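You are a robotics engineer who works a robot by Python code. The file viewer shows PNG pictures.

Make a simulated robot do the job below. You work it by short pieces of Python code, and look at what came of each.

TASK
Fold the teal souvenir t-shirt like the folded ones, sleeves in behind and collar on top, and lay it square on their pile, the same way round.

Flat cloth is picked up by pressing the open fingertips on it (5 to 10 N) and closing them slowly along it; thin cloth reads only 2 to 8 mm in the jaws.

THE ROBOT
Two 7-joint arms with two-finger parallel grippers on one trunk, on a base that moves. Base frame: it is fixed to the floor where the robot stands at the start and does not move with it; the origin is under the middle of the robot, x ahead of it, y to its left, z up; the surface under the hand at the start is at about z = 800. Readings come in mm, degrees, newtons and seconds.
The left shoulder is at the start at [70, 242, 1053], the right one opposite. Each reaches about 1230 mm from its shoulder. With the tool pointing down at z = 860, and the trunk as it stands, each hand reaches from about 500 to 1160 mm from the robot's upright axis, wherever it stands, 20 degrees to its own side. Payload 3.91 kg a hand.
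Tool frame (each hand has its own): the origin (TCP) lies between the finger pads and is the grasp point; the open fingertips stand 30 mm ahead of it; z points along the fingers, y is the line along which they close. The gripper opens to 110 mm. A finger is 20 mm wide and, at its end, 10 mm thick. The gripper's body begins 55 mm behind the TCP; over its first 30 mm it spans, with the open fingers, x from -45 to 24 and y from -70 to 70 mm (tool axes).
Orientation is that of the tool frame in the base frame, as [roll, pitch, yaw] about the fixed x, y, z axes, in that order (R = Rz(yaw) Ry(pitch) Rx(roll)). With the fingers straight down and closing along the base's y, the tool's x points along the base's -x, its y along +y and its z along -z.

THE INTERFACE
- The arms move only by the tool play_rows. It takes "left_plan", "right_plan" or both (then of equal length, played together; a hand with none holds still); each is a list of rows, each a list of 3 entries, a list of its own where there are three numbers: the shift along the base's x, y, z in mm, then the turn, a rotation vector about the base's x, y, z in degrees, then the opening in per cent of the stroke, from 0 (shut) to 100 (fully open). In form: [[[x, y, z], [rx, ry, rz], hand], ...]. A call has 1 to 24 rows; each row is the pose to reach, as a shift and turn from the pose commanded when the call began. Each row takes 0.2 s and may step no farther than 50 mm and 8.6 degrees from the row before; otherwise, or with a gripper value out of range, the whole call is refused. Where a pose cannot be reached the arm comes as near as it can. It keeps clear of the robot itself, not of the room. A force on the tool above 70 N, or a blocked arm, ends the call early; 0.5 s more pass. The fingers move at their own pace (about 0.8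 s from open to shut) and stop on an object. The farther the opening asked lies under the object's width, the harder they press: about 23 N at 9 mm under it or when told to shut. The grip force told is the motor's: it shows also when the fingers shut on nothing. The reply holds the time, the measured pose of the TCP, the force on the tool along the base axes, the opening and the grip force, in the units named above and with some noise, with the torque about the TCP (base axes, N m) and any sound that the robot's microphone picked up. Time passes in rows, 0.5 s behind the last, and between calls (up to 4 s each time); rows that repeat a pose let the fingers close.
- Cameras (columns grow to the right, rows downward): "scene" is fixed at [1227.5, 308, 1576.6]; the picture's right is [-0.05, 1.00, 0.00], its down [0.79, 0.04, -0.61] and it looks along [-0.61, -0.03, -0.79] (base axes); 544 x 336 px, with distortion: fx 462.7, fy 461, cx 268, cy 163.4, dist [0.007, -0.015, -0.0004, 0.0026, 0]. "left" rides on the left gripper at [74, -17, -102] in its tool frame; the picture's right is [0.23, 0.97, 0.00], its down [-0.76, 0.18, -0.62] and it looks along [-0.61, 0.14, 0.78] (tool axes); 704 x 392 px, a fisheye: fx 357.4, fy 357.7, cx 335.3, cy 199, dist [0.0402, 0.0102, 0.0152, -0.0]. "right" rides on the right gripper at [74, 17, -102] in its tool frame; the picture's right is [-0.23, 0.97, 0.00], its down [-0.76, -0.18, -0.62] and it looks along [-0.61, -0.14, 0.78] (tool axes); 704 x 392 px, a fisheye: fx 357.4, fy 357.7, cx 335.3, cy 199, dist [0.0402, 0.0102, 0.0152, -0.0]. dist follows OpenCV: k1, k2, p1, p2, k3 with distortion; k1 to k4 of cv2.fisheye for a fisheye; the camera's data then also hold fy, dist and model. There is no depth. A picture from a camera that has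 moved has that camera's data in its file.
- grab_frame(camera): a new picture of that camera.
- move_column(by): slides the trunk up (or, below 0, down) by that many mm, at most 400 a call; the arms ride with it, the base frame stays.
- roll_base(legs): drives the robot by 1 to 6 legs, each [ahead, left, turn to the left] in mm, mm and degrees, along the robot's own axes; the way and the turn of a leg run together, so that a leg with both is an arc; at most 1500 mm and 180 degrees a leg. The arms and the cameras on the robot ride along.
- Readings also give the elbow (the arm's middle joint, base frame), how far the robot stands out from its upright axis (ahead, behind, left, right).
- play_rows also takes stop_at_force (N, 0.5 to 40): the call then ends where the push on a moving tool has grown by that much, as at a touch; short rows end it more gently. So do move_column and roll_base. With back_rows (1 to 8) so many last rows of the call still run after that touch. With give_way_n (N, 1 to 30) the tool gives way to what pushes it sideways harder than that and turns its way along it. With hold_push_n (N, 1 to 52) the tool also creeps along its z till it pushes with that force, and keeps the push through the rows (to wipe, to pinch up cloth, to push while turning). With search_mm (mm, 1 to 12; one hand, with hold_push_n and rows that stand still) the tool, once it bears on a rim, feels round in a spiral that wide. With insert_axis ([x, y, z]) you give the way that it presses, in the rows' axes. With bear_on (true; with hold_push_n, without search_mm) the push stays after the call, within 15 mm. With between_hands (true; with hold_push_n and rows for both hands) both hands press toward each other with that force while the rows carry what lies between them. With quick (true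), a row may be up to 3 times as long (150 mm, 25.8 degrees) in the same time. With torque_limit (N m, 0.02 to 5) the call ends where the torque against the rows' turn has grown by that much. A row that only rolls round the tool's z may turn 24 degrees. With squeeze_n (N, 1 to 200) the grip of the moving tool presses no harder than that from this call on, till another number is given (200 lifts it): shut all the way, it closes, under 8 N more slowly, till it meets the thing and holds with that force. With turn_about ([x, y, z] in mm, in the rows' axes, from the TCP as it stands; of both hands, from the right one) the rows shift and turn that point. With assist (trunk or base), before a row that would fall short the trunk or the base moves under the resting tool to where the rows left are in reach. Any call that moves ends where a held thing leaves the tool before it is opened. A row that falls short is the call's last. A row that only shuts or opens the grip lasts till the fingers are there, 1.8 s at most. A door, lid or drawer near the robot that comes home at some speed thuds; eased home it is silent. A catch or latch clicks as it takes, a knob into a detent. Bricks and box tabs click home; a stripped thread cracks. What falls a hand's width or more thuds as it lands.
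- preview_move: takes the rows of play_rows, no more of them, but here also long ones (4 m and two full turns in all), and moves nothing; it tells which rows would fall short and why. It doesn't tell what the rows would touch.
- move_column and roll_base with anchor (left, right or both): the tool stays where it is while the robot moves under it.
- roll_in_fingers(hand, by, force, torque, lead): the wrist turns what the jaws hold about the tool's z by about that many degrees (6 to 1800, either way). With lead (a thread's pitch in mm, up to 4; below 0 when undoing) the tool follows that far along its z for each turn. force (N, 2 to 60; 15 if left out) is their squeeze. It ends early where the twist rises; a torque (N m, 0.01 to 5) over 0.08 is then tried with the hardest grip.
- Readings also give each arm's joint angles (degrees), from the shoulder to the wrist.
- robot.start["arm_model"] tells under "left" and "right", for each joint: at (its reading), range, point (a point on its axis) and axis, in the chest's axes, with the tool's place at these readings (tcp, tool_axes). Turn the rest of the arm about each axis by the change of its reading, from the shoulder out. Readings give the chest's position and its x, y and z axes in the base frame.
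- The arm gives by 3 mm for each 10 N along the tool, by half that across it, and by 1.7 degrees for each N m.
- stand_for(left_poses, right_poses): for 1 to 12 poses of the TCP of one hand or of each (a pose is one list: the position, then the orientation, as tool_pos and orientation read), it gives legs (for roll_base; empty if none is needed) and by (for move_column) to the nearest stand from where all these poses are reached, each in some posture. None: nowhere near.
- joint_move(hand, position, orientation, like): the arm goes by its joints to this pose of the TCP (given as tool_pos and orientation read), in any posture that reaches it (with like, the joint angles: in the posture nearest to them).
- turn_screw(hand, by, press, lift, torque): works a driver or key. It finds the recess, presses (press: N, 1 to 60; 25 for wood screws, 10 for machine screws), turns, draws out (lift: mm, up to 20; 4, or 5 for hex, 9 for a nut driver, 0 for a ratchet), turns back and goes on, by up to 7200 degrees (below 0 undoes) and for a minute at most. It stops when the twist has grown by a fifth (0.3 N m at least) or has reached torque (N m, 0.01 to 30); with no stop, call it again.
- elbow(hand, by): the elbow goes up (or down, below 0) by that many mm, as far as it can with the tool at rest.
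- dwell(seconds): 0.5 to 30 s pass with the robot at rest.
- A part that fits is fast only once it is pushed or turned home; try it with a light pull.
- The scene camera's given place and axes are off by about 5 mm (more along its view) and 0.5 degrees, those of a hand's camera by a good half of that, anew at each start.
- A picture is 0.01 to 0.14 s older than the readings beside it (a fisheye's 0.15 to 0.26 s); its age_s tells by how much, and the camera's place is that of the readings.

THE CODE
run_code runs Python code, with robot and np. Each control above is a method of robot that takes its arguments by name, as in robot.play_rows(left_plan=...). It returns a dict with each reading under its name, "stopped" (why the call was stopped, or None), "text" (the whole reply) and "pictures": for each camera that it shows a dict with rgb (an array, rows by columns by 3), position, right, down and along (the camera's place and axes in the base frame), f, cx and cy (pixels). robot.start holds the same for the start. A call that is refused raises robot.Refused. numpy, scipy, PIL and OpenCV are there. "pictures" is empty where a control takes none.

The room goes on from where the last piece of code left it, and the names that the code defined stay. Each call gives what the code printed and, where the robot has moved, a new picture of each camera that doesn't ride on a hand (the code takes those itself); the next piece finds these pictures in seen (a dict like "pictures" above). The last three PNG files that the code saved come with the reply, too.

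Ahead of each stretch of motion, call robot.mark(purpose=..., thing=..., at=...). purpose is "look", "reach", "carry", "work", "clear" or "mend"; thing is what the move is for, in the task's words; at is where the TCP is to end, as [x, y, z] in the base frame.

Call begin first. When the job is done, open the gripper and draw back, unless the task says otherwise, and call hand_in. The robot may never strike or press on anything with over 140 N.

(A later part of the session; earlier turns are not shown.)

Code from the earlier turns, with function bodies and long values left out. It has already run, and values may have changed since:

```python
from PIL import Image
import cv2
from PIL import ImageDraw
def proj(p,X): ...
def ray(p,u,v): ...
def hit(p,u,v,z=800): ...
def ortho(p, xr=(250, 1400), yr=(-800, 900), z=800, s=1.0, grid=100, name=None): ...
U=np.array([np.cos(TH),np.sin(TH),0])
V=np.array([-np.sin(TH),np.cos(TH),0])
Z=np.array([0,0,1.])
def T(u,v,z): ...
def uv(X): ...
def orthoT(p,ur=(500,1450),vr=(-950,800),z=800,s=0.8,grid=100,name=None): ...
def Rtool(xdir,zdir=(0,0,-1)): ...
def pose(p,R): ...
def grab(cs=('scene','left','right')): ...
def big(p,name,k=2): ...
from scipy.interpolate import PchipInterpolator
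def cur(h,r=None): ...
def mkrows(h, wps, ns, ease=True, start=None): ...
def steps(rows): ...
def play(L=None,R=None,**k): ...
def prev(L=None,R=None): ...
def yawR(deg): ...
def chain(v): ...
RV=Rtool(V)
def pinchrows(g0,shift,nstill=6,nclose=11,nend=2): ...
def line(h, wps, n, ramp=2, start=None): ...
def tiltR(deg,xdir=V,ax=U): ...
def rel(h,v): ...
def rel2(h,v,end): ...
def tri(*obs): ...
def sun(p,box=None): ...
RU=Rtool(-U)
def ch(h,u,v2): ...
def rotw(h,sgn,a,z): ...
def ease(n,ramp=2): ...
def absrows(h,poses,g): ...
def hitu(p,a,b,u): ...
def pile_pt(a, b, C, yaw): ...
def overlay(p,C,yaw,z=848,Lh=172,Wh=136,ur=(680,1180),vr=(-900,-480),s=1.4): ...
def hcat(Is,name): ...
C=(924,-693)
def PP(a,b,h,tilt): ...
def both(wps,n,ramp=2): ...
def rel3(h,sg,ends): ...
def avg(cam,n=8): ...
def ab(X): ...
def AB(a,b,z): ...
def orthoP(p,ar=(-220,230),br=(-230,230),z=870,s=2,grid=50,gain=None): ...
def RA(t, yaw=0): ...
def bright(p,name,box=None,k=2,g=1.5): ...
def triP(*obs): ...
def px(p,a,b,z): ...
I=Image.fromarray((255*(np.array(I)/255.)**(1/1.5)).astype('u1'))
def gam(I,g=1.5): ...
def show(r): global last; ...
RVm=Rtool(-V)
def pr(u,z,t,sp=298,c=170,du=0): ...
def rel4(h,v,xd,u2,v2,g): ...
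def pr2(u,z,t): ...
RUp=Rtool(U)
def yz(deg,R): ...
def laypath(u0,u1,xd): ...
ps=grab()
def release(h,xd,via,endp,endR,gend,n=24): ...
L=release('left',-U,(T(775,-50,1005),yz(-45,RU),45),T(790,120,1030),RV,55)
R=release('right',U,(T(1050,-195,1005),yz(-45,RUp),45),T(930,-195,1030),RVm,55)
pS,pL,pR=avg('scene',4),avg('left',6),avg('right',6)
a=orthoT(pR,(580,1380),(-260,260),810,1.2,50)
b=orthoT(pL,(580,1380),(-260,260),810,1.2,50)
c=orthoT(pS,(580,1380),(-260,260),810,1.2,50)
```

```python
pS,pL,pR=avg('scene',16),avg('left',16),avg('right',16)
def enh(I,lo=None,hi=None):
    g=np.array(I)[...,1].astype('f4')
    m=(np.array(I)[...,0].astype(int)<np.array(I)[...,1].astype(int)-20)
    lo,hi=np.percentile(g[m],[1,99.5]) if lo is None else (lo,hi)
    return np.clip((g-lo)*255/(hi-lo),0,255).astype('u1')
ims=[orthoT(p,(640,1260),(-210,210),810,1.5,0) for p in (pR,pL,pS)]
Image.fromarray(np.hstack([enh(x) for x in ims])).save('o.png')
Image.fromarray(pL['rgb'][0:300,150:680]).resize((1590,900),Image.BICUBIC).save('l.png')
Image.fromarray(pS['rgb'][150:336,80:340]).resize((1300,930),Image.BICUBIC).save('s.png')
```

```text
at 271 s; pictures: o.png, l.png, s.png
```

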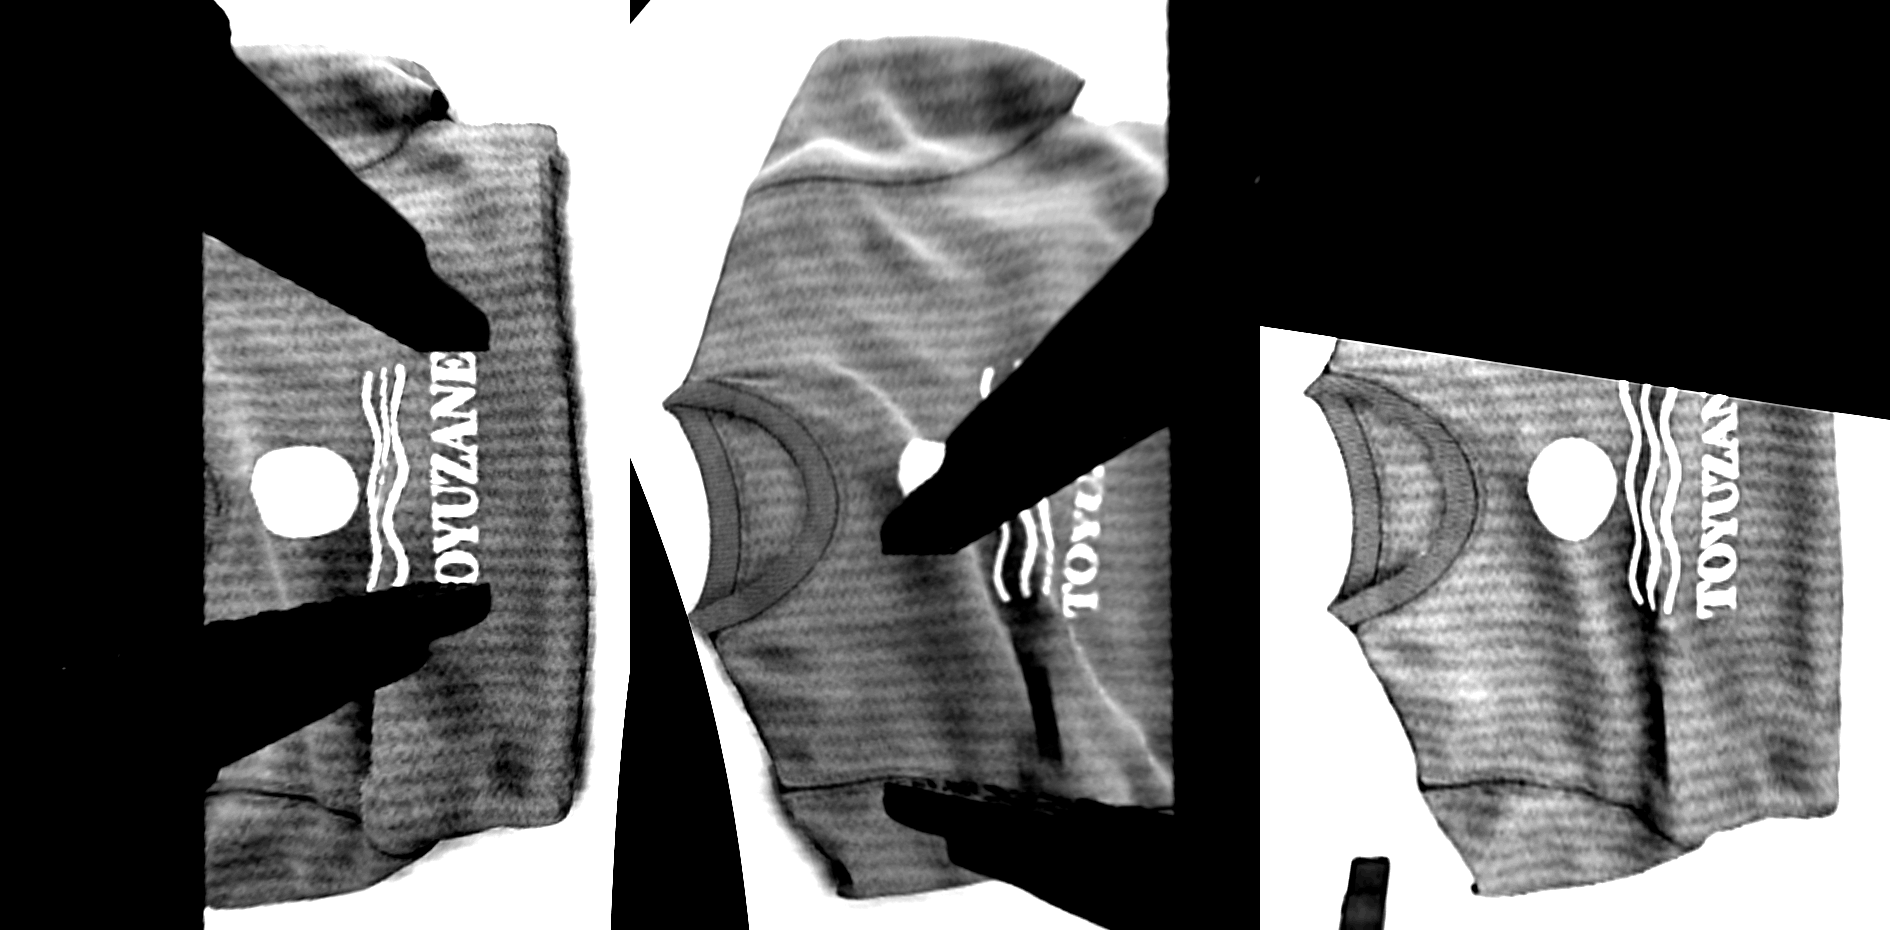

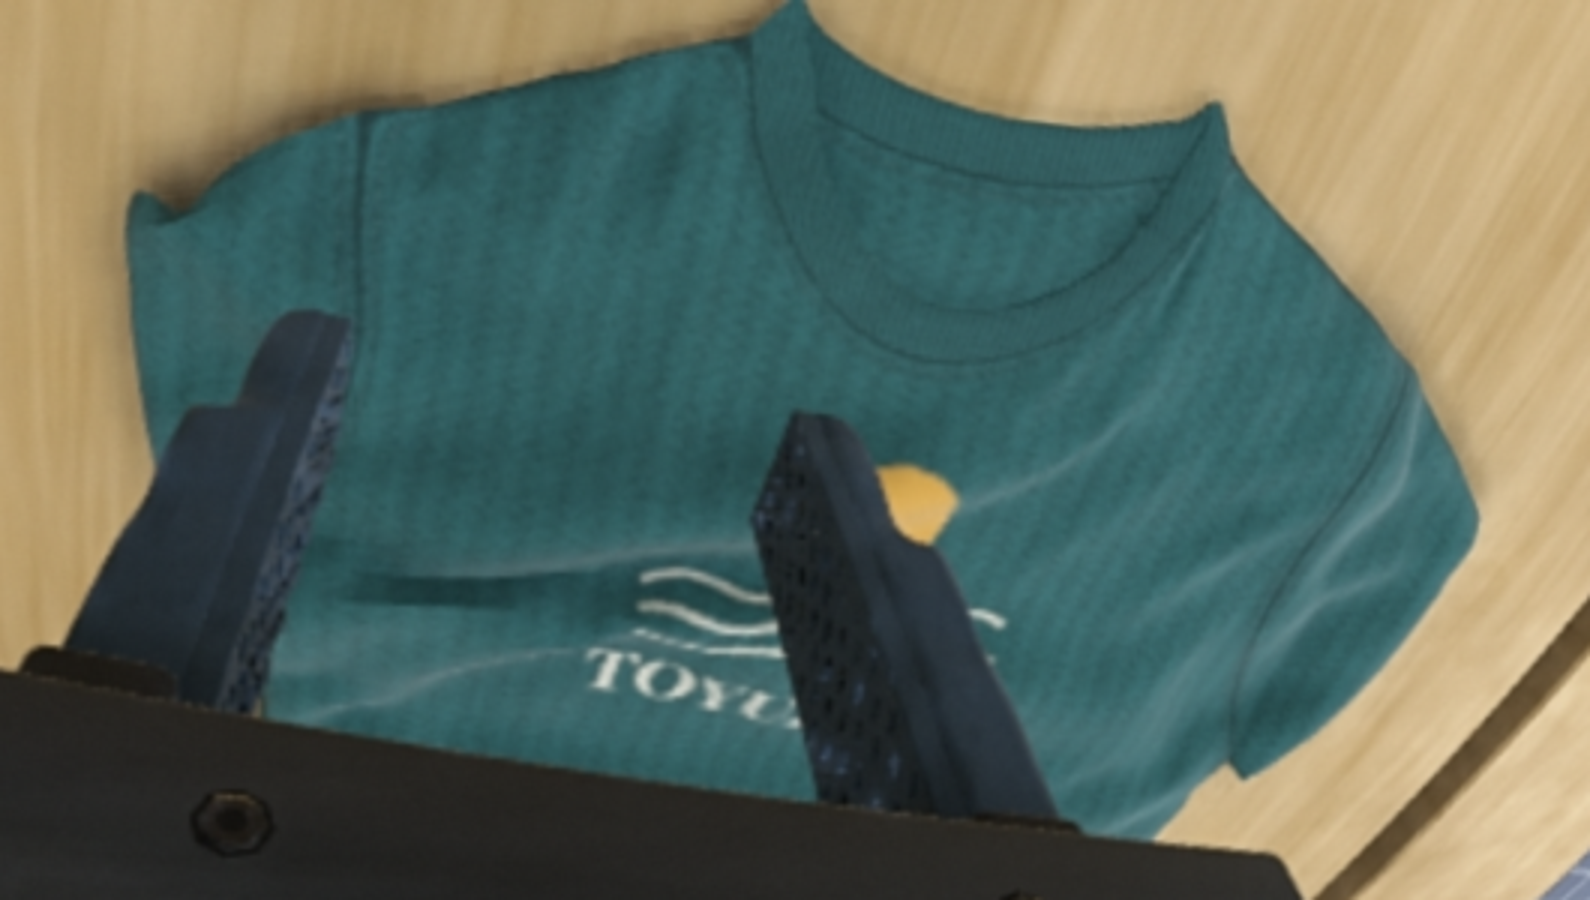

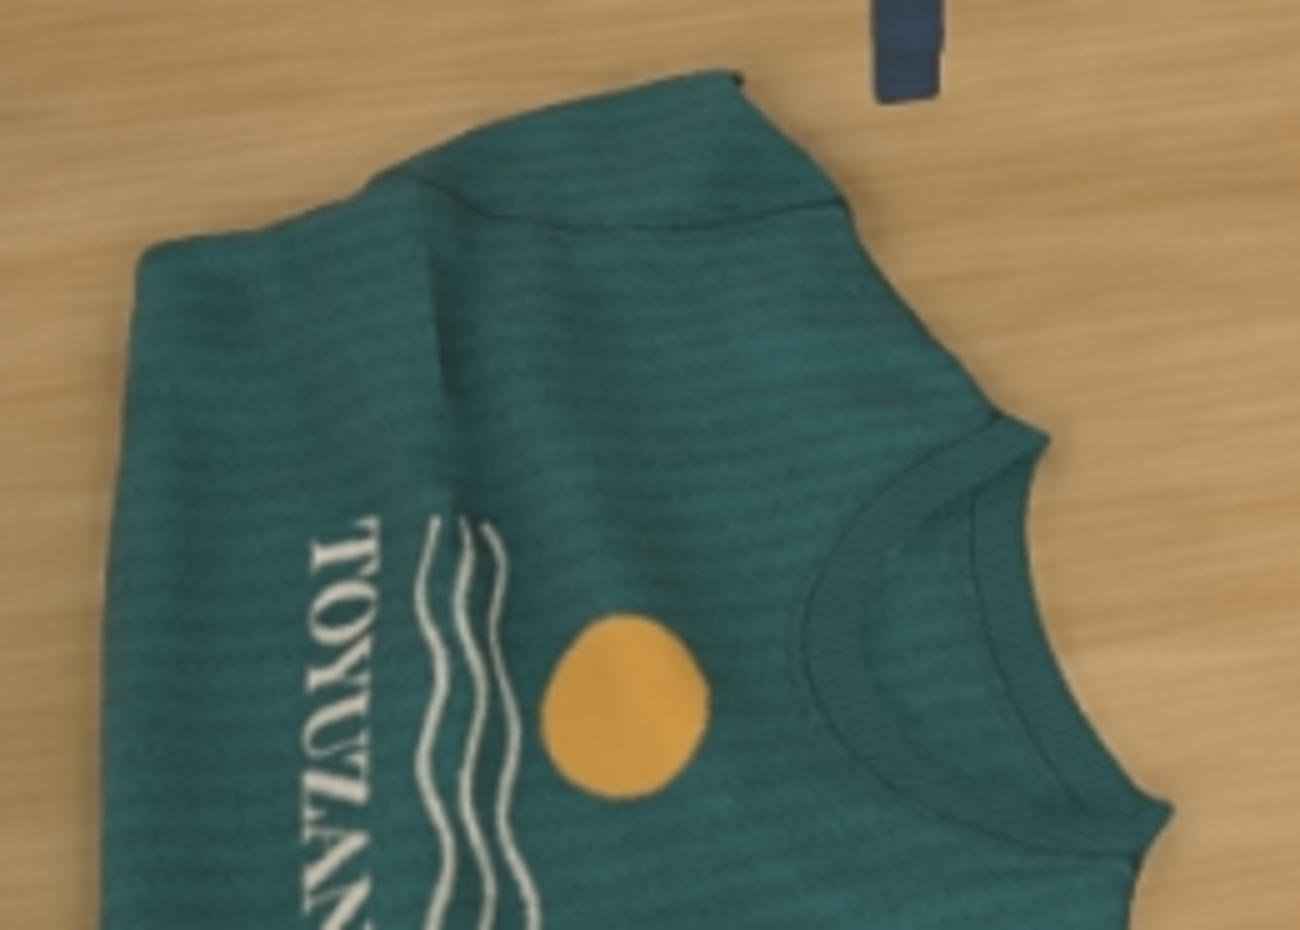

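```python
from scipy import ndimage as ni
import matplotlib
def sweep(pairs,fn,zs,win=10,s=1.0):
    vol=[]
    for z in zs:
        cache={}
        tot=0; wt=0
        for a,b in pairs:
            for p in (a,b):
                if id(p) not in cache:
                    I=np.array(fn(p,z)).astype('f4'); g=np.log(I[...,1]+I[...,2]+5)
                    m=((I[...,0]<I[...,1]*0.8)&(I[...,2]<I[...,1]*1.12)&(I[...,1]>35))|((I[...,1]>110)&(I[...,0]<I[...,1]*1.12))
                    m=ni.binary_erosion(m,iterations=2).astype('f4')
                    hp=(ni.gaussian_filter(g*m,1.2*s)/(ni.gaussian_filter(m,1.2*s)+1e-4)-ni.gaussian_filter(g*m,3.5*s)/(ni.gaussian_filter(m,3.5*s)+1e-4))*m
                    hp=np.clip(hp,-.04,.04)
                    cache[id(p)]=(hp,m)
            (ha,ma),(hb,mb)=cache[id(a)],cache[id(b)]
            m=ma*mb; G=lambda x: ni.gaussian_filter(x,win*s)
            ncc=G(ha*hb*m)/np.sqrt(G(ha*ha*m)*G(hb*hb*m)+1e-12)
            w=np.clip(G(m)*1.5,0,1)
            tot=tot+ncc*w; wt=wt+w
        vol.append(tot/np.maximum(wt,1))
    return np.array(vol)
zs=np.arange(798,846,1.0)
ur=(640,1260); vr=(-210,210)
fn=lambda p,z: orthoT(p,ur,vr,z,1.0,0)
vol=sweep([(pS,pL),(pS,pR),(pL,pR)],fn,zs,win=7)
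H=zs[vol.argmax(0)]; C=vol.max(0)
def hm(H,C,lo=798,hi=840,th=.3):
    im=cv2.applyColorMap(np.clip((H-lo)*255/(hi-lo),0,255).astype('u1'),cv2.COLORMAP_TURBO)[...,::-1].copy(); im[C<th]=0
    bar=cv2.applyColorMap(np.linspace(255,0,im.shape[0]).astype('u1')[:,None].repeat(25,1),cv2.COLORMAP_TURBO)[...,::-1]
    I=Image.fromarray(np.hstack([im,bar])); D=ImageDraw.Draw(I)
    for z in range(int(np.ceil(lo/5)*5),int(hi),5): D.text((im.shape[1]+2,(hi-z)/(hi-lo)*im.shape[0]-5),str(z),fill=(255,255,255))
    return I
I=hm(H,C); O=orthoT(pL,ur,vr,812,1.0,50)
J=np.hstack([np.array(I),np.array(O)]); Image.fromarray(J).resize((J.shape[1]*3//2,J.shape[0]*3//2)).save('o.png')
for u in (760,790,820,900,960):
    print(u,[int(H[ur[1]-u,vr[1]-v]) if C[ur[1]-u,vr[1]-v]>.3 else None for v in range(150,-181,-15)])
```

```text
Traceback (most recent call last):
  File "code67", line 2, in <module>
    import matplotlib
ModuleNotFoundError: No module named 'matplotlib'
at 271 s; pictures: none, as the robot has not moved
```

```python
def sweep(pairs,fn,zs,win=10,s=1.0):
    vol=[]
    for z in zs:
        cache={}
        tot=0; wt=0
        for a,b in pairs:
            for p in (a,b):
                if id(p) not in cache:
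                    I=np.array(fn(p,z)).astype('f4'); g=np.log(I[...,1]+I[...,2]+5)
                    m=((I[...,0]<I[...,1]*0.8)&(I[...,2]<I[...,1]*1.12)&(I[...,1]>35))
                    m=ni.binary_erosion(m,iterations=2).astype('f4')
                    hp=(ni.gaussian_filter(g*m,1.2*s)/(ni.gaussian_filter(m,1.2*s)+1e-4)-ni.gaussian_filter(g*m,3.5*s)/(ni.gaussian_filter(m,3.5*s)+1e-4))*m
                    hp=np.clip(hp,-.04,.04)
                    cache[id(p)]=(hp,m)
            (ha,ma),(hb,mb)=cache[id(a)],cache[id(b)]
            m=ma*mb; G=lambda x: ni.gaussian_filter(x,win*s)
            ncc=G(ha*hb*m)/np.sqrt(G(ha*ha*m)*G(hb*hb*m)+1e-12)
            w=np.clip(G(m)*1.5,0,1)
            tot=tot+ncc*w; wt=wt+w
        vol.append(tot/np.maximum(wt,1))
    return np.array(vol)
zs=np.arange(798,846,1.0)
ur=(640,1260); vr=(-210,210)
fn=lambda p,z: orthoT(p,ur,vr,z,1.0,0)
vol=sweep([(pS,pL),(pS,pR),(pL,pR)],fn,zs,win=7)
H=zs[vol.argmax(0)]; C=vol.max(0)
def hm(H,C,lo=798,hi=840,th=.3):
    im=cv2.applyColorMap(np.clip((H-lo)*255/(hi-lo),0,255).astype('u1'),cv2.COLORMAP_TURBO)[...,::-1].copy(); im[C<th]=0
    bar=cv2.applyColorMap(np.linspace(255,0,im.shape[0]).astype('u1')[:,None].repeat(25,1),cv2.COLORMAP_TURBO)[...,::-1]
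    I=Image.fromarray(np.hstack([im,bar])); D=ImageDraw.Draw(I)
    for z in range(int(np.ceil(lo/5)*5),int(hi),5): D.text((im.shape[1]+2,(hi-z)/(hi-lo)*im.shape[0]-5),str(z),fill=(255,255,255))
    return I
I=hm(H,C); O=orthoT(pL,ur,vr,812,1.0,50)
J=np.hstack([np.array(I),np.array(O)]); Image.fromarray(J).resize((J.shape[1]*3//2,J.shape[0]*3//2)).save('o.png')
for u in (760,790,820,900,960):
    print(u,[int(H[ur[1]-u,vr[1]-v]) if C[ur[1]-u,vr[1]-v]>.3 else None for v in range(150,-181,-15)])
```

```text
760 [None, None, None, 805, 841, 840, 806, 842, None, None, None, None, 807, None, 835, None, 810, 807, 800, None, None, None, None]
790 [None, None, 806, 841, 811, 812, 844, 826, 809, 811, None, None, 808, None, 832, None, 809, 802, None, None, None, None, None]
820 [None, 803, 804, 806, 807, 826, 844, 844, 828, 814, 822, 808, 809, 822, 827, None, None, 823, 822, 841, None, None, None]
900 [None, None, 806, 821, None, 836, 836, 822, 825, 812, 840, 840, None, None, None, None, 845, 821, 822, 832, 835, 807, None]
960 [None, None, 806, 804, 803, None, None, None, 845, 839, None, 799, 821, None, None, 813, None, None, 821, 827, 834, 813, None]
at 271 s; pictures: o.png
```

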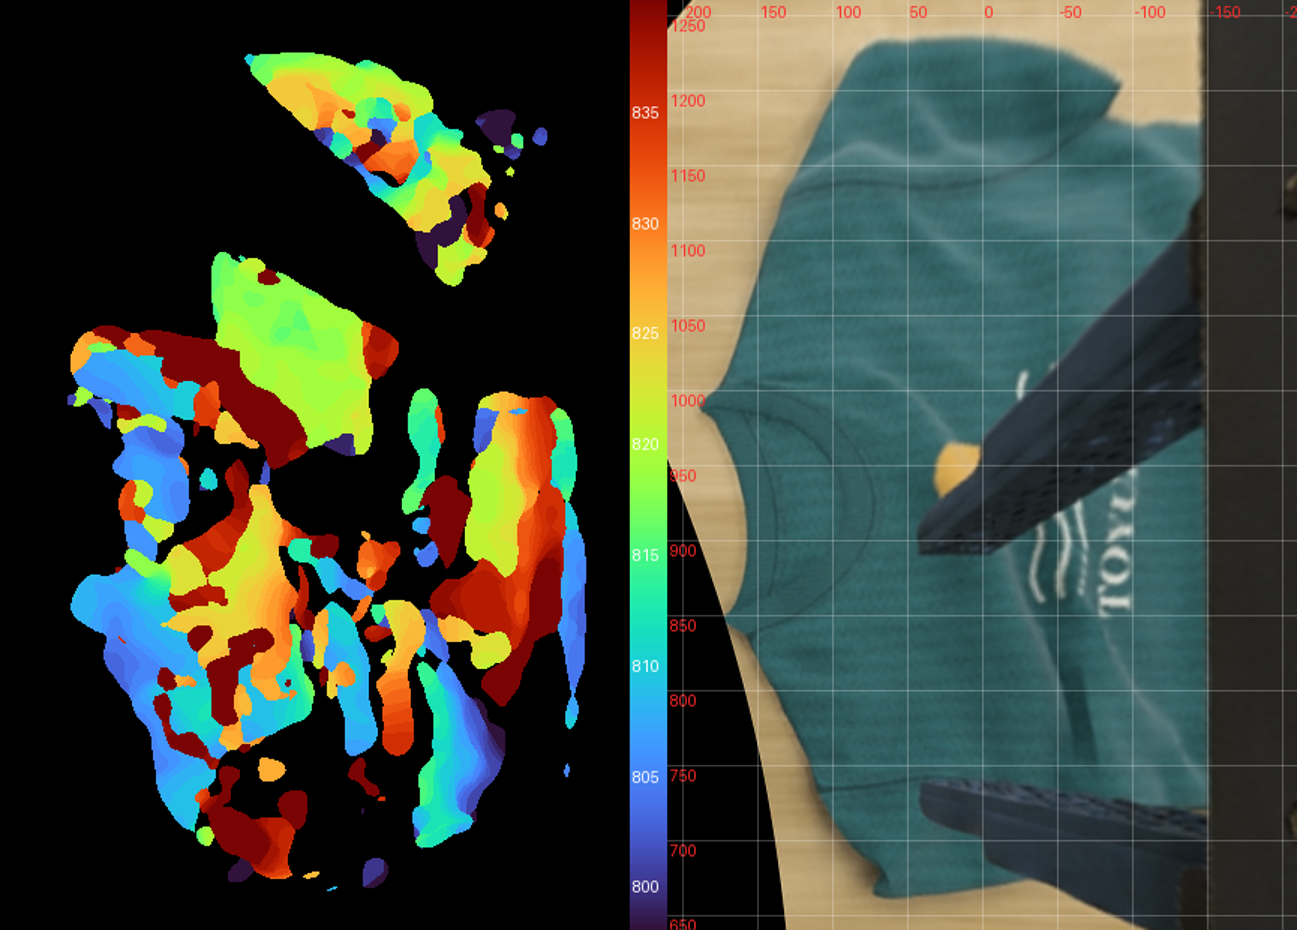

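```python
s=2.0
ur=(700,1020); vr=(-190,180)
def stripes(p,z=810):
    I=np.array(orthoT(p,ur,vr,z,s,0)).astype('f4'); g=np.log(I[...,1]+I[...,2]+5)
    m=((I[...,0]<I[...,1]*0.8)&(I[...,2]<I[...,1]*1.12)&(I[...,1]>35)); m=ni.binary_erosion(m,iterations=4).astype('f4')
    hp=(g-ni.gaussian_filter(g*m,(5*s,1))/(ni.gaussian_filter(m,(5*s,1))+1e-4))*m
    return np.clip(ni.gaussian_filter(hp,(1.0*s,2*s)),-.05,.05),m
hs,ms=stripes(pS); hl,ml=stripes(pL); hr,mr=stripes(pR)
Image.fromarray(np.clip(np.hstack([hs,hl,hr])*3000+128,0,255).astype('u1')).resize((1800,int(1800*hs.shape[0]/hs.shape[1]/3))).save('o.png')
us=np.arange(ur[1],ur[0],-1/s); vs=np.arange(vr[1],vr[0],-1/s)
sub=hl[(us>750)&(us<830)][:,(vs>0)&(vs<100)]
F=np.abs(np.fft.rfft(sub*np.hanning(len(sub))[:,None],2048,axis=0)).mean(1); fr=np.fft.rfftfreq(2048,1/s); k=np.argmax(F*(fr>0.05)); per=1/fr[k]; print('period',per)
def an(h): 
    c=h*np.exp(-2j*np.pi*us/per)[:,None]; return ni.gaussian_filter(c.real,(9*s,2.5*s))+1j*ni.gaussian_filter(c.imag,(9*s,2.5*s))
aS,aL,aR=an(hs),an(hl),an(hr)
cS,cL,cR=uv(pS['position']),uv(pL['position']),uv(pR['position']); print(cS,cL,cR)
for u in (765,790,815,850):
    i=np.argmin(abs(us-u)); d=aS[i]*np.conj(aL[i]); ph=np.unwrap(np.angle(d[(vs<115)&(vs>-150)]))
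    kk=(cS[0]-u)/(cS[2]-810)+(u-cL[0])/(cL[2]-810)
    vv=vs[(vs<115)&(vs>-150)]; h=ph/(2*np.pi)*per/kk
    print(u,'amb',round(per/kk,1),[(int(vv[j]),round(h[j],1)) for j in range(0,len(vv),24)])
```

```text
period 12.19047619047619
[1263.9   63.7 1576.6] [ 773.2  194.3 1131.7] [ 913.3 -268.1 1133.6]
765 amb 19.5 [(114, np.float64(-8.0)), (102, np.float64(-3.9)), (90, np.float64(-1.4)), (78, np.float64(1.8)), (66, np.float64(-2.3)), (54, np.float64(-2.5)), (42, np.float64(-2.4)), (30, np.float64(-0.3)), (18, np.float64(3.3)), (6, np.float64(4.7)), (-5, np.float64(8.2)), (-17, np.float64(15.3)), (-29, np.float64(15.5)), (-41, np.float64(16.1)), (-53, np.float64(16.0)), (-65, np.float64(22.4)), (-77, np.float64(20.4)), (-89, np.float64(19.3)), (-101, np.float64(15.7)), (-113, np.float64(11.1)), (-125, np.float64(7.4)), (-137, np.float64(6.6)), (-149, np.float64(7.4))]
790 amb 18.2 [(114, np.float64(-4.2)), (102, np.float64(-2.0)), (90, np.float64(0.4)), (78, np.float64(2.0)), (66, np.float64(1.7)), (54, np.float64(-0.1)), (42, np.float64(-1.2)), (30, np.float64(-0.8)), (18, np.float64(0.3)), (6, np.float64(3.9)), (-5, np.float64(9.9)), (-17, np.float64(16.9)), (-29, np.float64(17.1)), (-41, np.float64(15.3)), (-53, np.float64(13.0)), (-65, np.float64(19.6)), (-77, np.float64(20.0)), (-89, np.float64(17.5)), (-101, np.float64(10.3)), (-113, np.float64(2.2)), (-125, np.float64(0.5)), (-137, np.float64(0.7)), (-149, np.float64(3.3))]
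815 amb 17.0 [(114, np.float64(-4.8)), (102, np.float64(-4.4)), (90, np.float64(-2.4)), (78, np.float64(-1.0)), (66, np.float64(-1.7)), (54, np.float64(-0.8)), (42, np.float64(-0.9)), (30, np.float64(-0.1)), (18, np.float64(1.4)), (6, np.float64(6.5)), (-5, np.float64(12.9)), (-17, np.float64(16.7)), (-29, np.float64(16.3)), (-41, np.float64(12.5)), (-53, np.float64(10.9)), (-65, np.float64(18.0)), (-77, np.float64(18.0)), (-89, np.float64(10.8)), (-101, np.float64(-0.2)), (-113, np.float64(-3.9)), (-125, np.float64(-4.1)), (-137, np.float64(-4.1)), (-149, np.float64(1.0))]
850 amb 15.7 [(114, np.float64(-5.3)), (102, np.float64(-0.7)), (90, np.float64(-1.4)), (78, np.float64(-1.5)), (66, np.float64(-2.4)), (54, np.float64(-3.1)), (42, np.float64(-1.6)), (30, np.float64(1.0)), (18, np.float64(4.1)), (6, np.float64(9.4)), (-5, np.float64(15.4)), (-17, np.float64(16.8)), (-29, np.float64(12.1)), (-41, np.float64(3.1)), (-53, np.float64(10.6)), (-65, np.float64(14.2)), (-77, np.float64(9.1)), (-89, np.float64(-0.3)), (-101, np.float64(-0.2)), (-113, np.float64(-2.9)), (-125, np.float64(-4.8)), (-137, np.float64(-3.8)), (-149, np.float64(1.5))]
at 271 s; pictures: o.png
```

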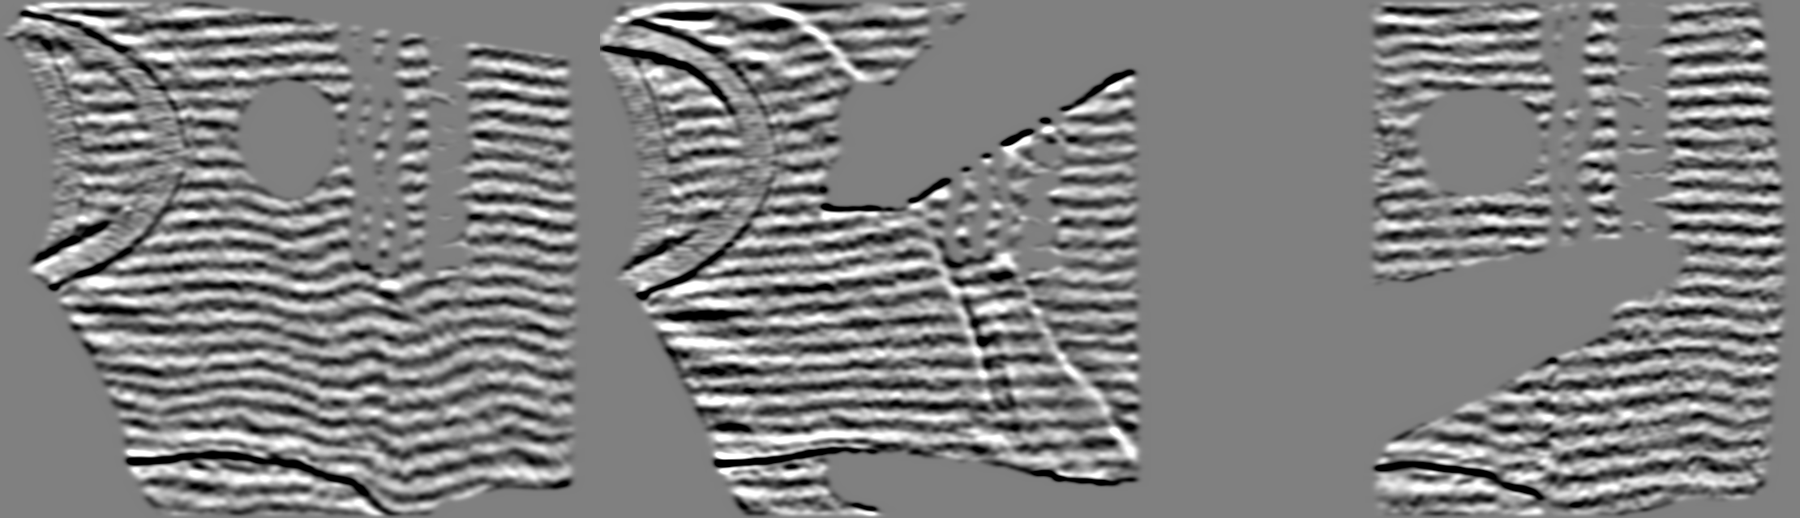

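```python
PLp=T(797,62,850); PRp=T(803,-150,853)
L=line('left',[(T(795,85,930),RV,57),(PLp,RV,57)],24)
p0,R0=cur('right')
e=ease(24,2); rot=np.concatenate([np.cumsum([5]+[8.45]*20+[6.0]),[180,180]])
pp=PchipInterpolator([0,.45,.8,1],np.array([p0,T(850,-170,975),T(808,-153,900),PRp]))(e)
R=[[(pp[i]-p0).round(2).tolist(),np.degrees((yz(rot[i],RVm)*R0.inv()).as_rotvec()).round(2).tolist(),57.0] for i in range(24)]
print(rot, R[-3:],)
prev(L,R)
# later poses: lift + quarter turn
def longrows(h,poses): return absrows(h,poses,0.0)
for zt in (1440,1460):
    LL=longrows('left',[(PLp,RV),(T(870,62,1150),RV),(T(900,75,zt),RV),(T(980,40,zt),yz(-45,RV)),(T(1010,-40,zt),RUp)])
    RR=longrows('right',[(T(850,-170,975),RUp),(T(870,-150,1150),RV),(T(900,-155,zt),RV),(T(820,-120,zt),yz(-45,RV)),(T(780,-40,zt),RUp)])
    print(robot.preview_move(left_plan=LL,right_plan=RR)['text'])
print({k:v for k,v in last.items() if 'chest' in k or 'column' in k or 'trunk' in k or 'base' in k})
```

```text
[  5.    13.45  21.9   30.35  38.8   47.25  55.7   64.15  72.6   81.05
  89.5   97.95 106.4  114.85 123.3  131.75 140.2  148.65 157.1  165.55
 174.   180.   180.   180.  ] [[[-133.68, 18.85, -166.73], [0.15, 0.03, 180.0], 57.0], [[-134.01, 19.05, -174.03], [-0.15, -0.03, -180.0], 57.0], [[-134.06, 19.13, -177.7], [-0.15, -0.03, -180.0], 57.0]]
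L steps (8.7, 0.0) 24
R steps (12.2, 8.5) 24
right hand would fall short: row 23, 24 (row 23: joint 6, 7 at its end (1 is at the shoulder); short by 2.0 mm and 124.0 degrees; another posture of the arm reaches the last pose; with assist the robot looks for a place from which the rows are in reach)
right hand would fall short: row 2, 3, 4 (row 2: joint 6, 7 at its end (1 is at the shoulder); short by 95.0 mm and 144.0 degrees; another posture of the arm reaches the last pose; with assist the robot looks for a place from which the rows are in reach)
right hand would fall short: row 2, 3, 4 (row 2: joint 6, 7 at its end (1 is at the shoulder); short by 95.0 mm and 144.0 degrees; another posture of the arm reaches the last pose; with assist the robot looks for a place from which the rows are in reach)
{'trunk travel left (down, up)': [-759.0, 181.0], 'chest position': [201.3, 223.8, 1317.8], 'chest axes': [[0.9828, 0.1843, -0.0095], [-0.1843, 0.9829, 0.003], [0.0099, -0.0012, 0.9999]]}
at 271 s; pictures: scene
```

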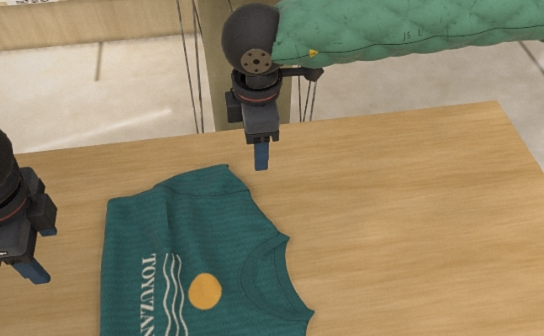

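```python
def unwrap(rows):
    pv=np.zeros(3)
    for r_ in rows:
        v=np.array(r_[1],float); n=np.linalg.norm(v)
        if n>1e-6:
            w=v-360*v/n
            if np.linalg.norm(w-pv)<np.linalg.norm(v-pv): v=w
        r_[1]=v.round(2).tolist(); pv=v
    return rows
R=unwrap(R); print(R[-3:])
prev(L,R)
for zt in (1440,1460):
    LL=unwrap(longrows('left',[(T(795,85,930),RV),(PLp,RV),(T(870,62,1150),RV),(T(900,75,zt),RV),(T(980,40,zt),yz(-45,RV)),(T(1010,-40,zt),RUp)]))
    RR=unwrap(longrows('right',[(T(850,-170,975),RUp),(PRp,RV),(T(870,-150,1150),RV),(T(900,-155,zt),RV),(T(820,-120,zt),yz(-45,RV)),(T(780,-40,zt),RUp)]))
    print(robot.preview_move(left_plan=LL,right_plan=RR)['text'])
```

```text
[[[-133.68, 18.85, -166.73], [0.15, 0.03, 180.0], 57.0], [[-134.01, 19.05, -174.03], [0.15, 0.03, 180.0], 57.0], [[-134.06, 19.13, -177.7], [0.15, 0.03, 180.0], 57.0]]
L steps (8.7, 0.0) 24
R steps (12.2, 8.5) 24
every row is in reach
every row is in reach
every row is in reach
at 271 s; pictures: scene
```

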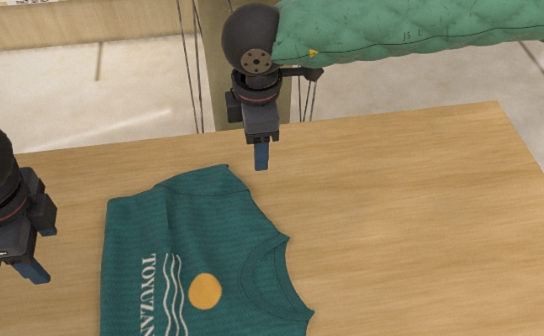

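```python
robot.mark(purpose='reach',thing='teal souvenir t-shirt',at=PLp.round(0).tolist())
r=play(L,R)
pS,pL,pR=avg('scene',4),avg('left',6),avg('right',6)
Image.fromarray(np.vstack([pL['rgb'],pR['rgb']])).resize((1056,1176),Image.BICUBIC).save('h.png')
a=orthoT(pR,(620,1000),(-230,200),812,1.5,50); b=orthoT(pL,(620,1000),(-230,200),812,1.5,50); c=orthoT(pS,(620,1000),(-230,200),812,1.5,50)
Image.fromarray(np.hstack([np.array(x) for x in (a,b,c)])).save('o.png')
```

```text
stopped: None clock 276.4
left uvz [797.5  62.1 850.5] ori [-179.9, 0.0, 101.0] F [ 0.6 -0.4 -0.2] w 63.2 gf 0.1 elb [ 817.   542.7 1197. ] q [78.1, 16.6, -108.3, 109.1, 71.0, -73.7, 7.4]
right uvz [ 802.6 -149.3  852.7] ori [-179.7, 0.0, 101.1] F [-0.  -0.6 -0.1] w 61.4 gf 0.1 elb [ 517.4 -537.7 1193. ] q [61.1, 65.4, -89.3, 121.7, -114.5, 75.1, -31.0]
at 277 s; pictures: scene, h.png, o.png
```

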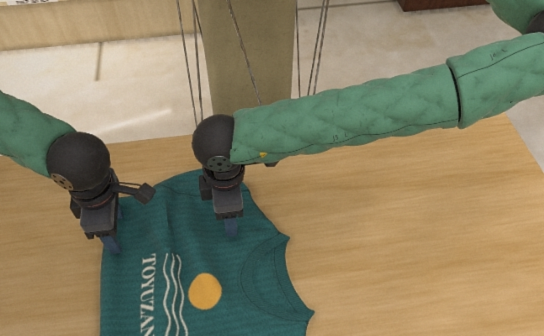

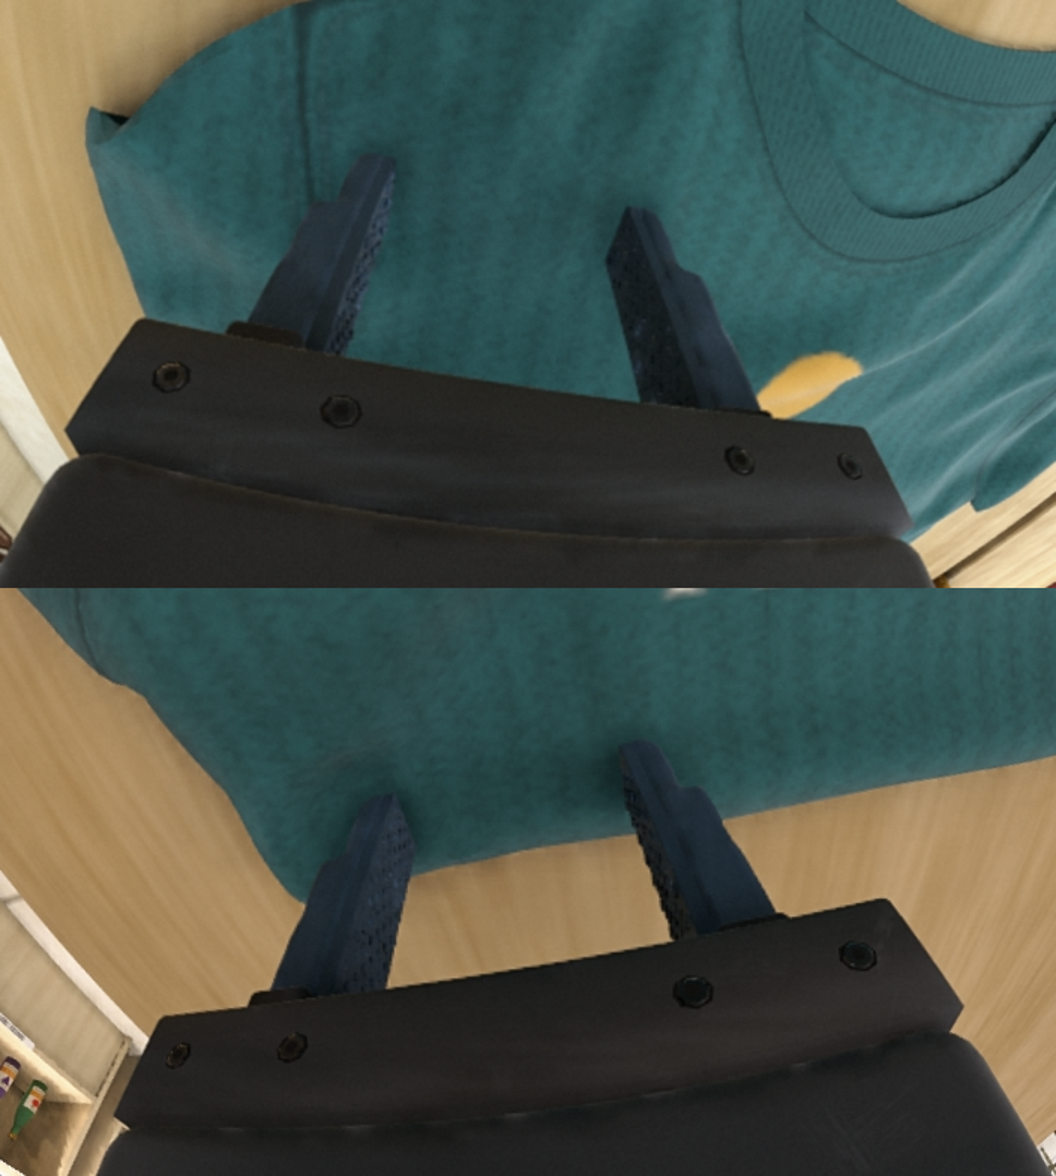

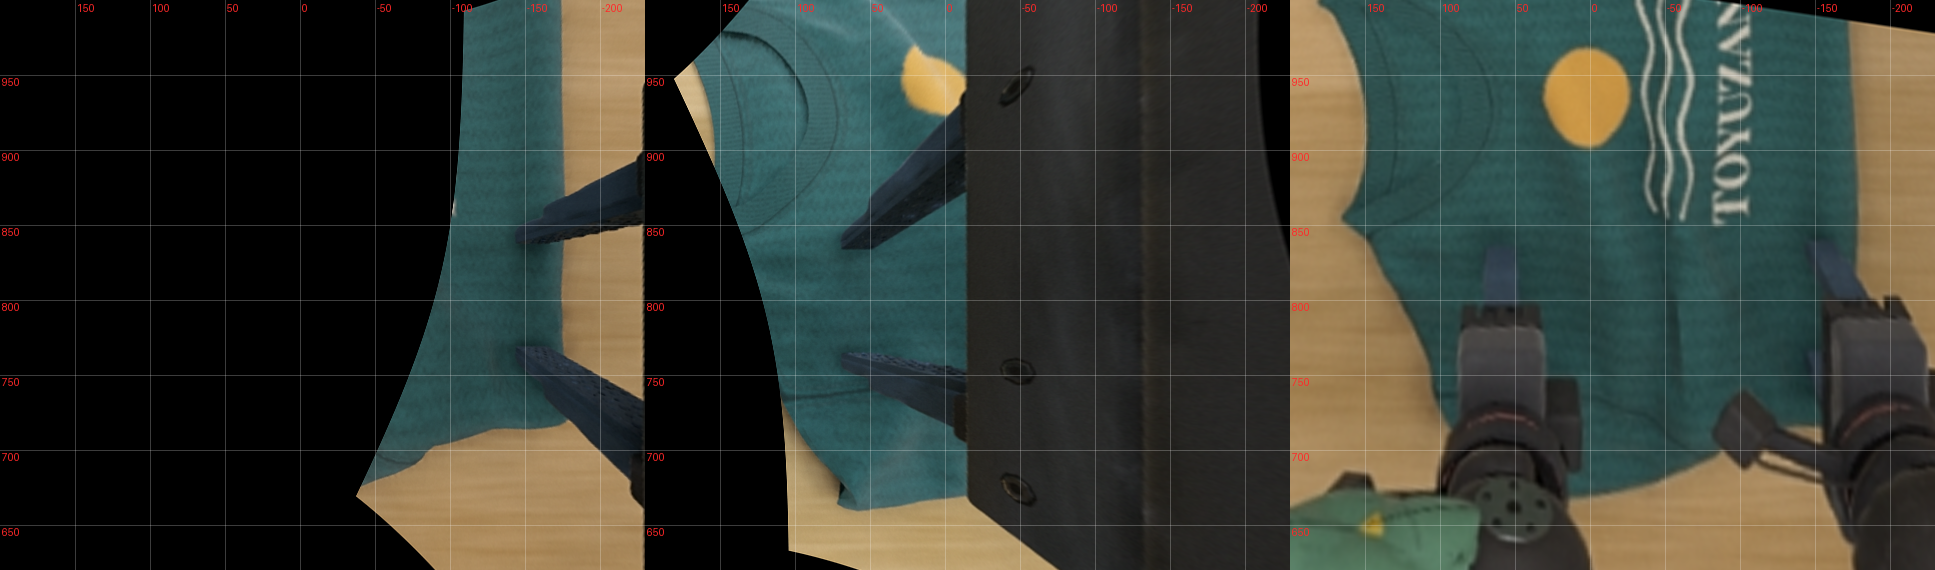

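```python
robot.mark(purpose='work',thing='teal souvenir t-shirt',at=T(797,62,836).round(0).tolist())
r=play(pinchrows(57,[0,0,0],8,12,2),pinchrows(57,[0,0,0],8,12,2),hold_push_n=7)
print(r['text'][:600])
pS,pL,pR=avg('scene',4),avg('left',6),avg('right',6)
Image.fromarray(np.vstack([pL['rgb'],pR['rgb']])).resize((1056,1176),Image.BICUBIC).save('h.png')
```

```text
stopped: None clock 286.5
left uvz [797.6  61.4 834.4] ori [-179.7, 0.0, 100.9] F [0.2 0.1 6.2] w 8.4 gf 7.6 elb [ 814.4  540.1 1185. ] q [76.7, 16.4, -108.5, 107.8, 70.1, -73.2, 6.8]
right uvz [ 802.7 -149.6  835.2] ori [-179.9, -0.1, 101.2] F [0.8 0.1 7.1] w 8.7 gf 7.0 elb [ 519. -535. 1185.] q [59.8, 64.9, -89.5, 120.4, -115.7, 73.7, -31.4]
clock: 286.5
left_tool_pos: [770.5, 215.2, 834.4]
left_orientation: [-179.7, 0.0, 100.9]
left_contact_force: [0.2, 0.1, 6.2]
left_mean force: [0.6, -0.05, 5.98]
left_torque: [0.04, 0.08, 0.01]
left_gripper_width: 8.4
left_grasp_force: 7.6
left_joint angles: [76.7, 16.4, -108.5, 107.8, 70.1, -73.2, 6.8]
left_elbow: [694.0, 688.0, 1185.0]
right_tool_pos: [816.5, 9.2, 835.2]
right_orientation: [-179.9, -0.1, 101.2]
right_contact_force: [0.8, 0.3, 7.1]
right_mean force: [0.53, 0.07, 5.67]
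right_torque: [0.08, 0.03, 0.01]
right_gripper_width: 8.7
right_grasp_force: 7.0
right_joint angles: [59.8, 64
at 287 s; pictures: scene, h.png
```

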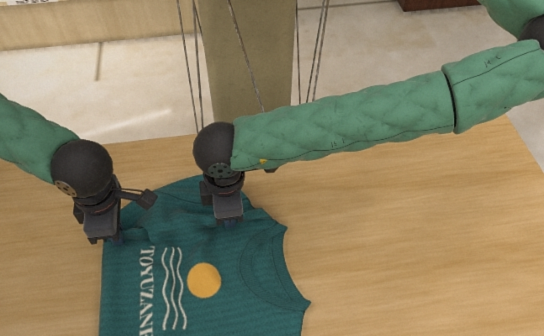

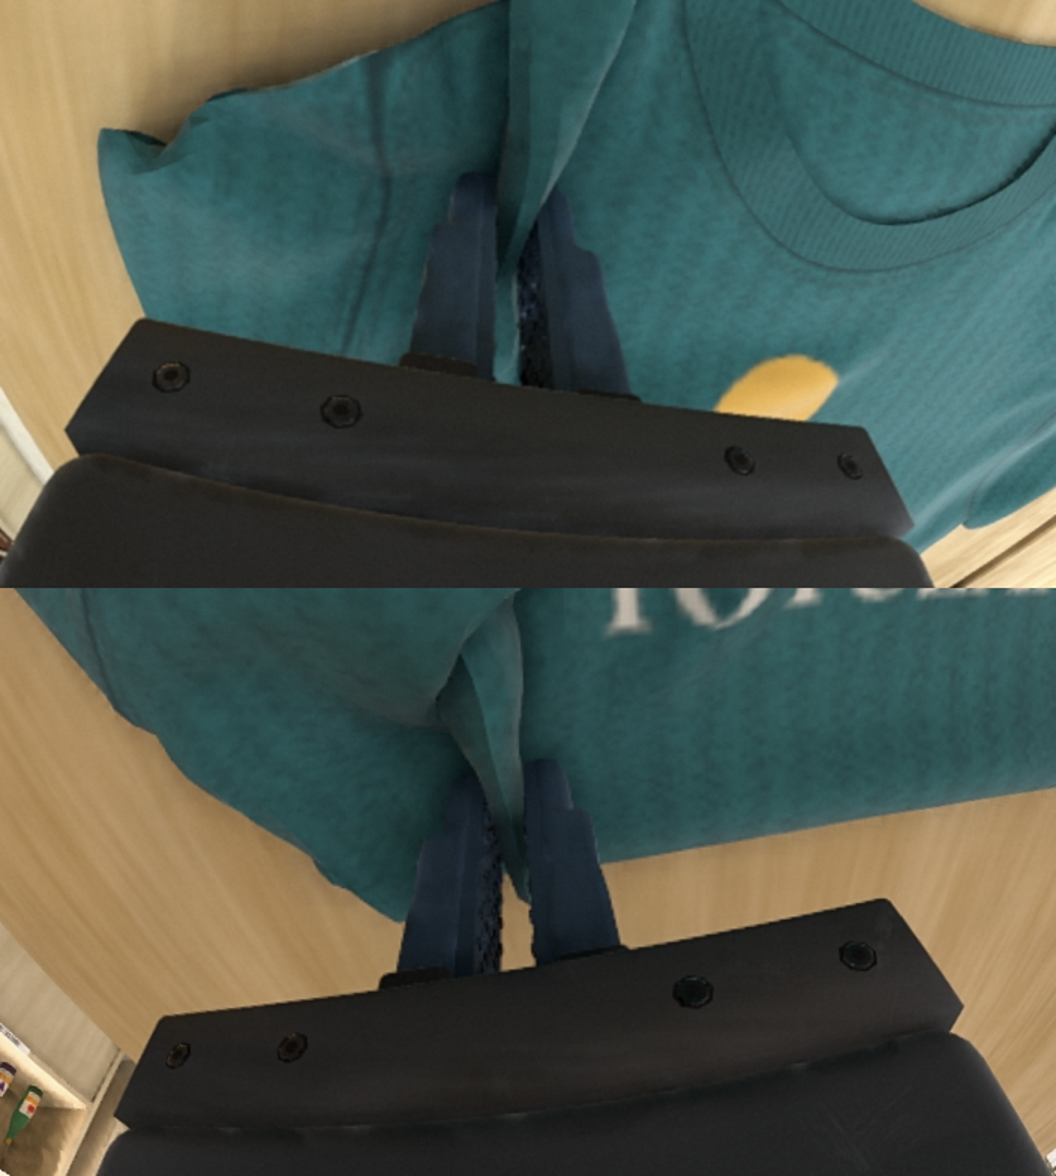

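```python
robot.mark(purpose='work',thing='teal souvenir t-shirt',at=T(860,68,1030).round(0).tolist())
L=line('left',[(T(800,62,870),RV,0),(T(860,68,1030),RV,0)],10); R=line('right',[(T(805,-150,870),RV,0),(T(865,-152,1030),RV,0)],10)
r=play(L,R)
pS,pL,pR=avg('scene',4),avg('left',6),avg('right',6)
Image.fromarray(np.vstack([pL['rgb'],pR['rgb']])).resize((1056,1176),Image.BICUBIC).save('h.png')
Image.fromarray(pS['rgb']).resize((1360,840),Image.BICUBIC).save('s.png')
```

```text
stopped: None clock 288.9
left uvz [ 859.9   68.8 1027.3] ori [179.9, 0.0, 101.4] F [ 0.5 -0.7 -1.5] w 8.1 gf 6.7 elb [ 823.8  566.8 1299. ] q [88.5, 19.5, -98.8, 110.0, 84.8, -81.6, 1.8]
right uvz [ 864.6 -152.3 1027.1] ori [-179.7, -0.1, 101.2] F [-0.1 -0.2 -0.8] w 8.7 gf 6.7 elb [ 539.8 -538.1 1248. ] q [73.1, 65.4, -81.2, 121.6, -99.7, 87.9, -34.7]
at 290 s; pictures: scene, h.png, s.png
```

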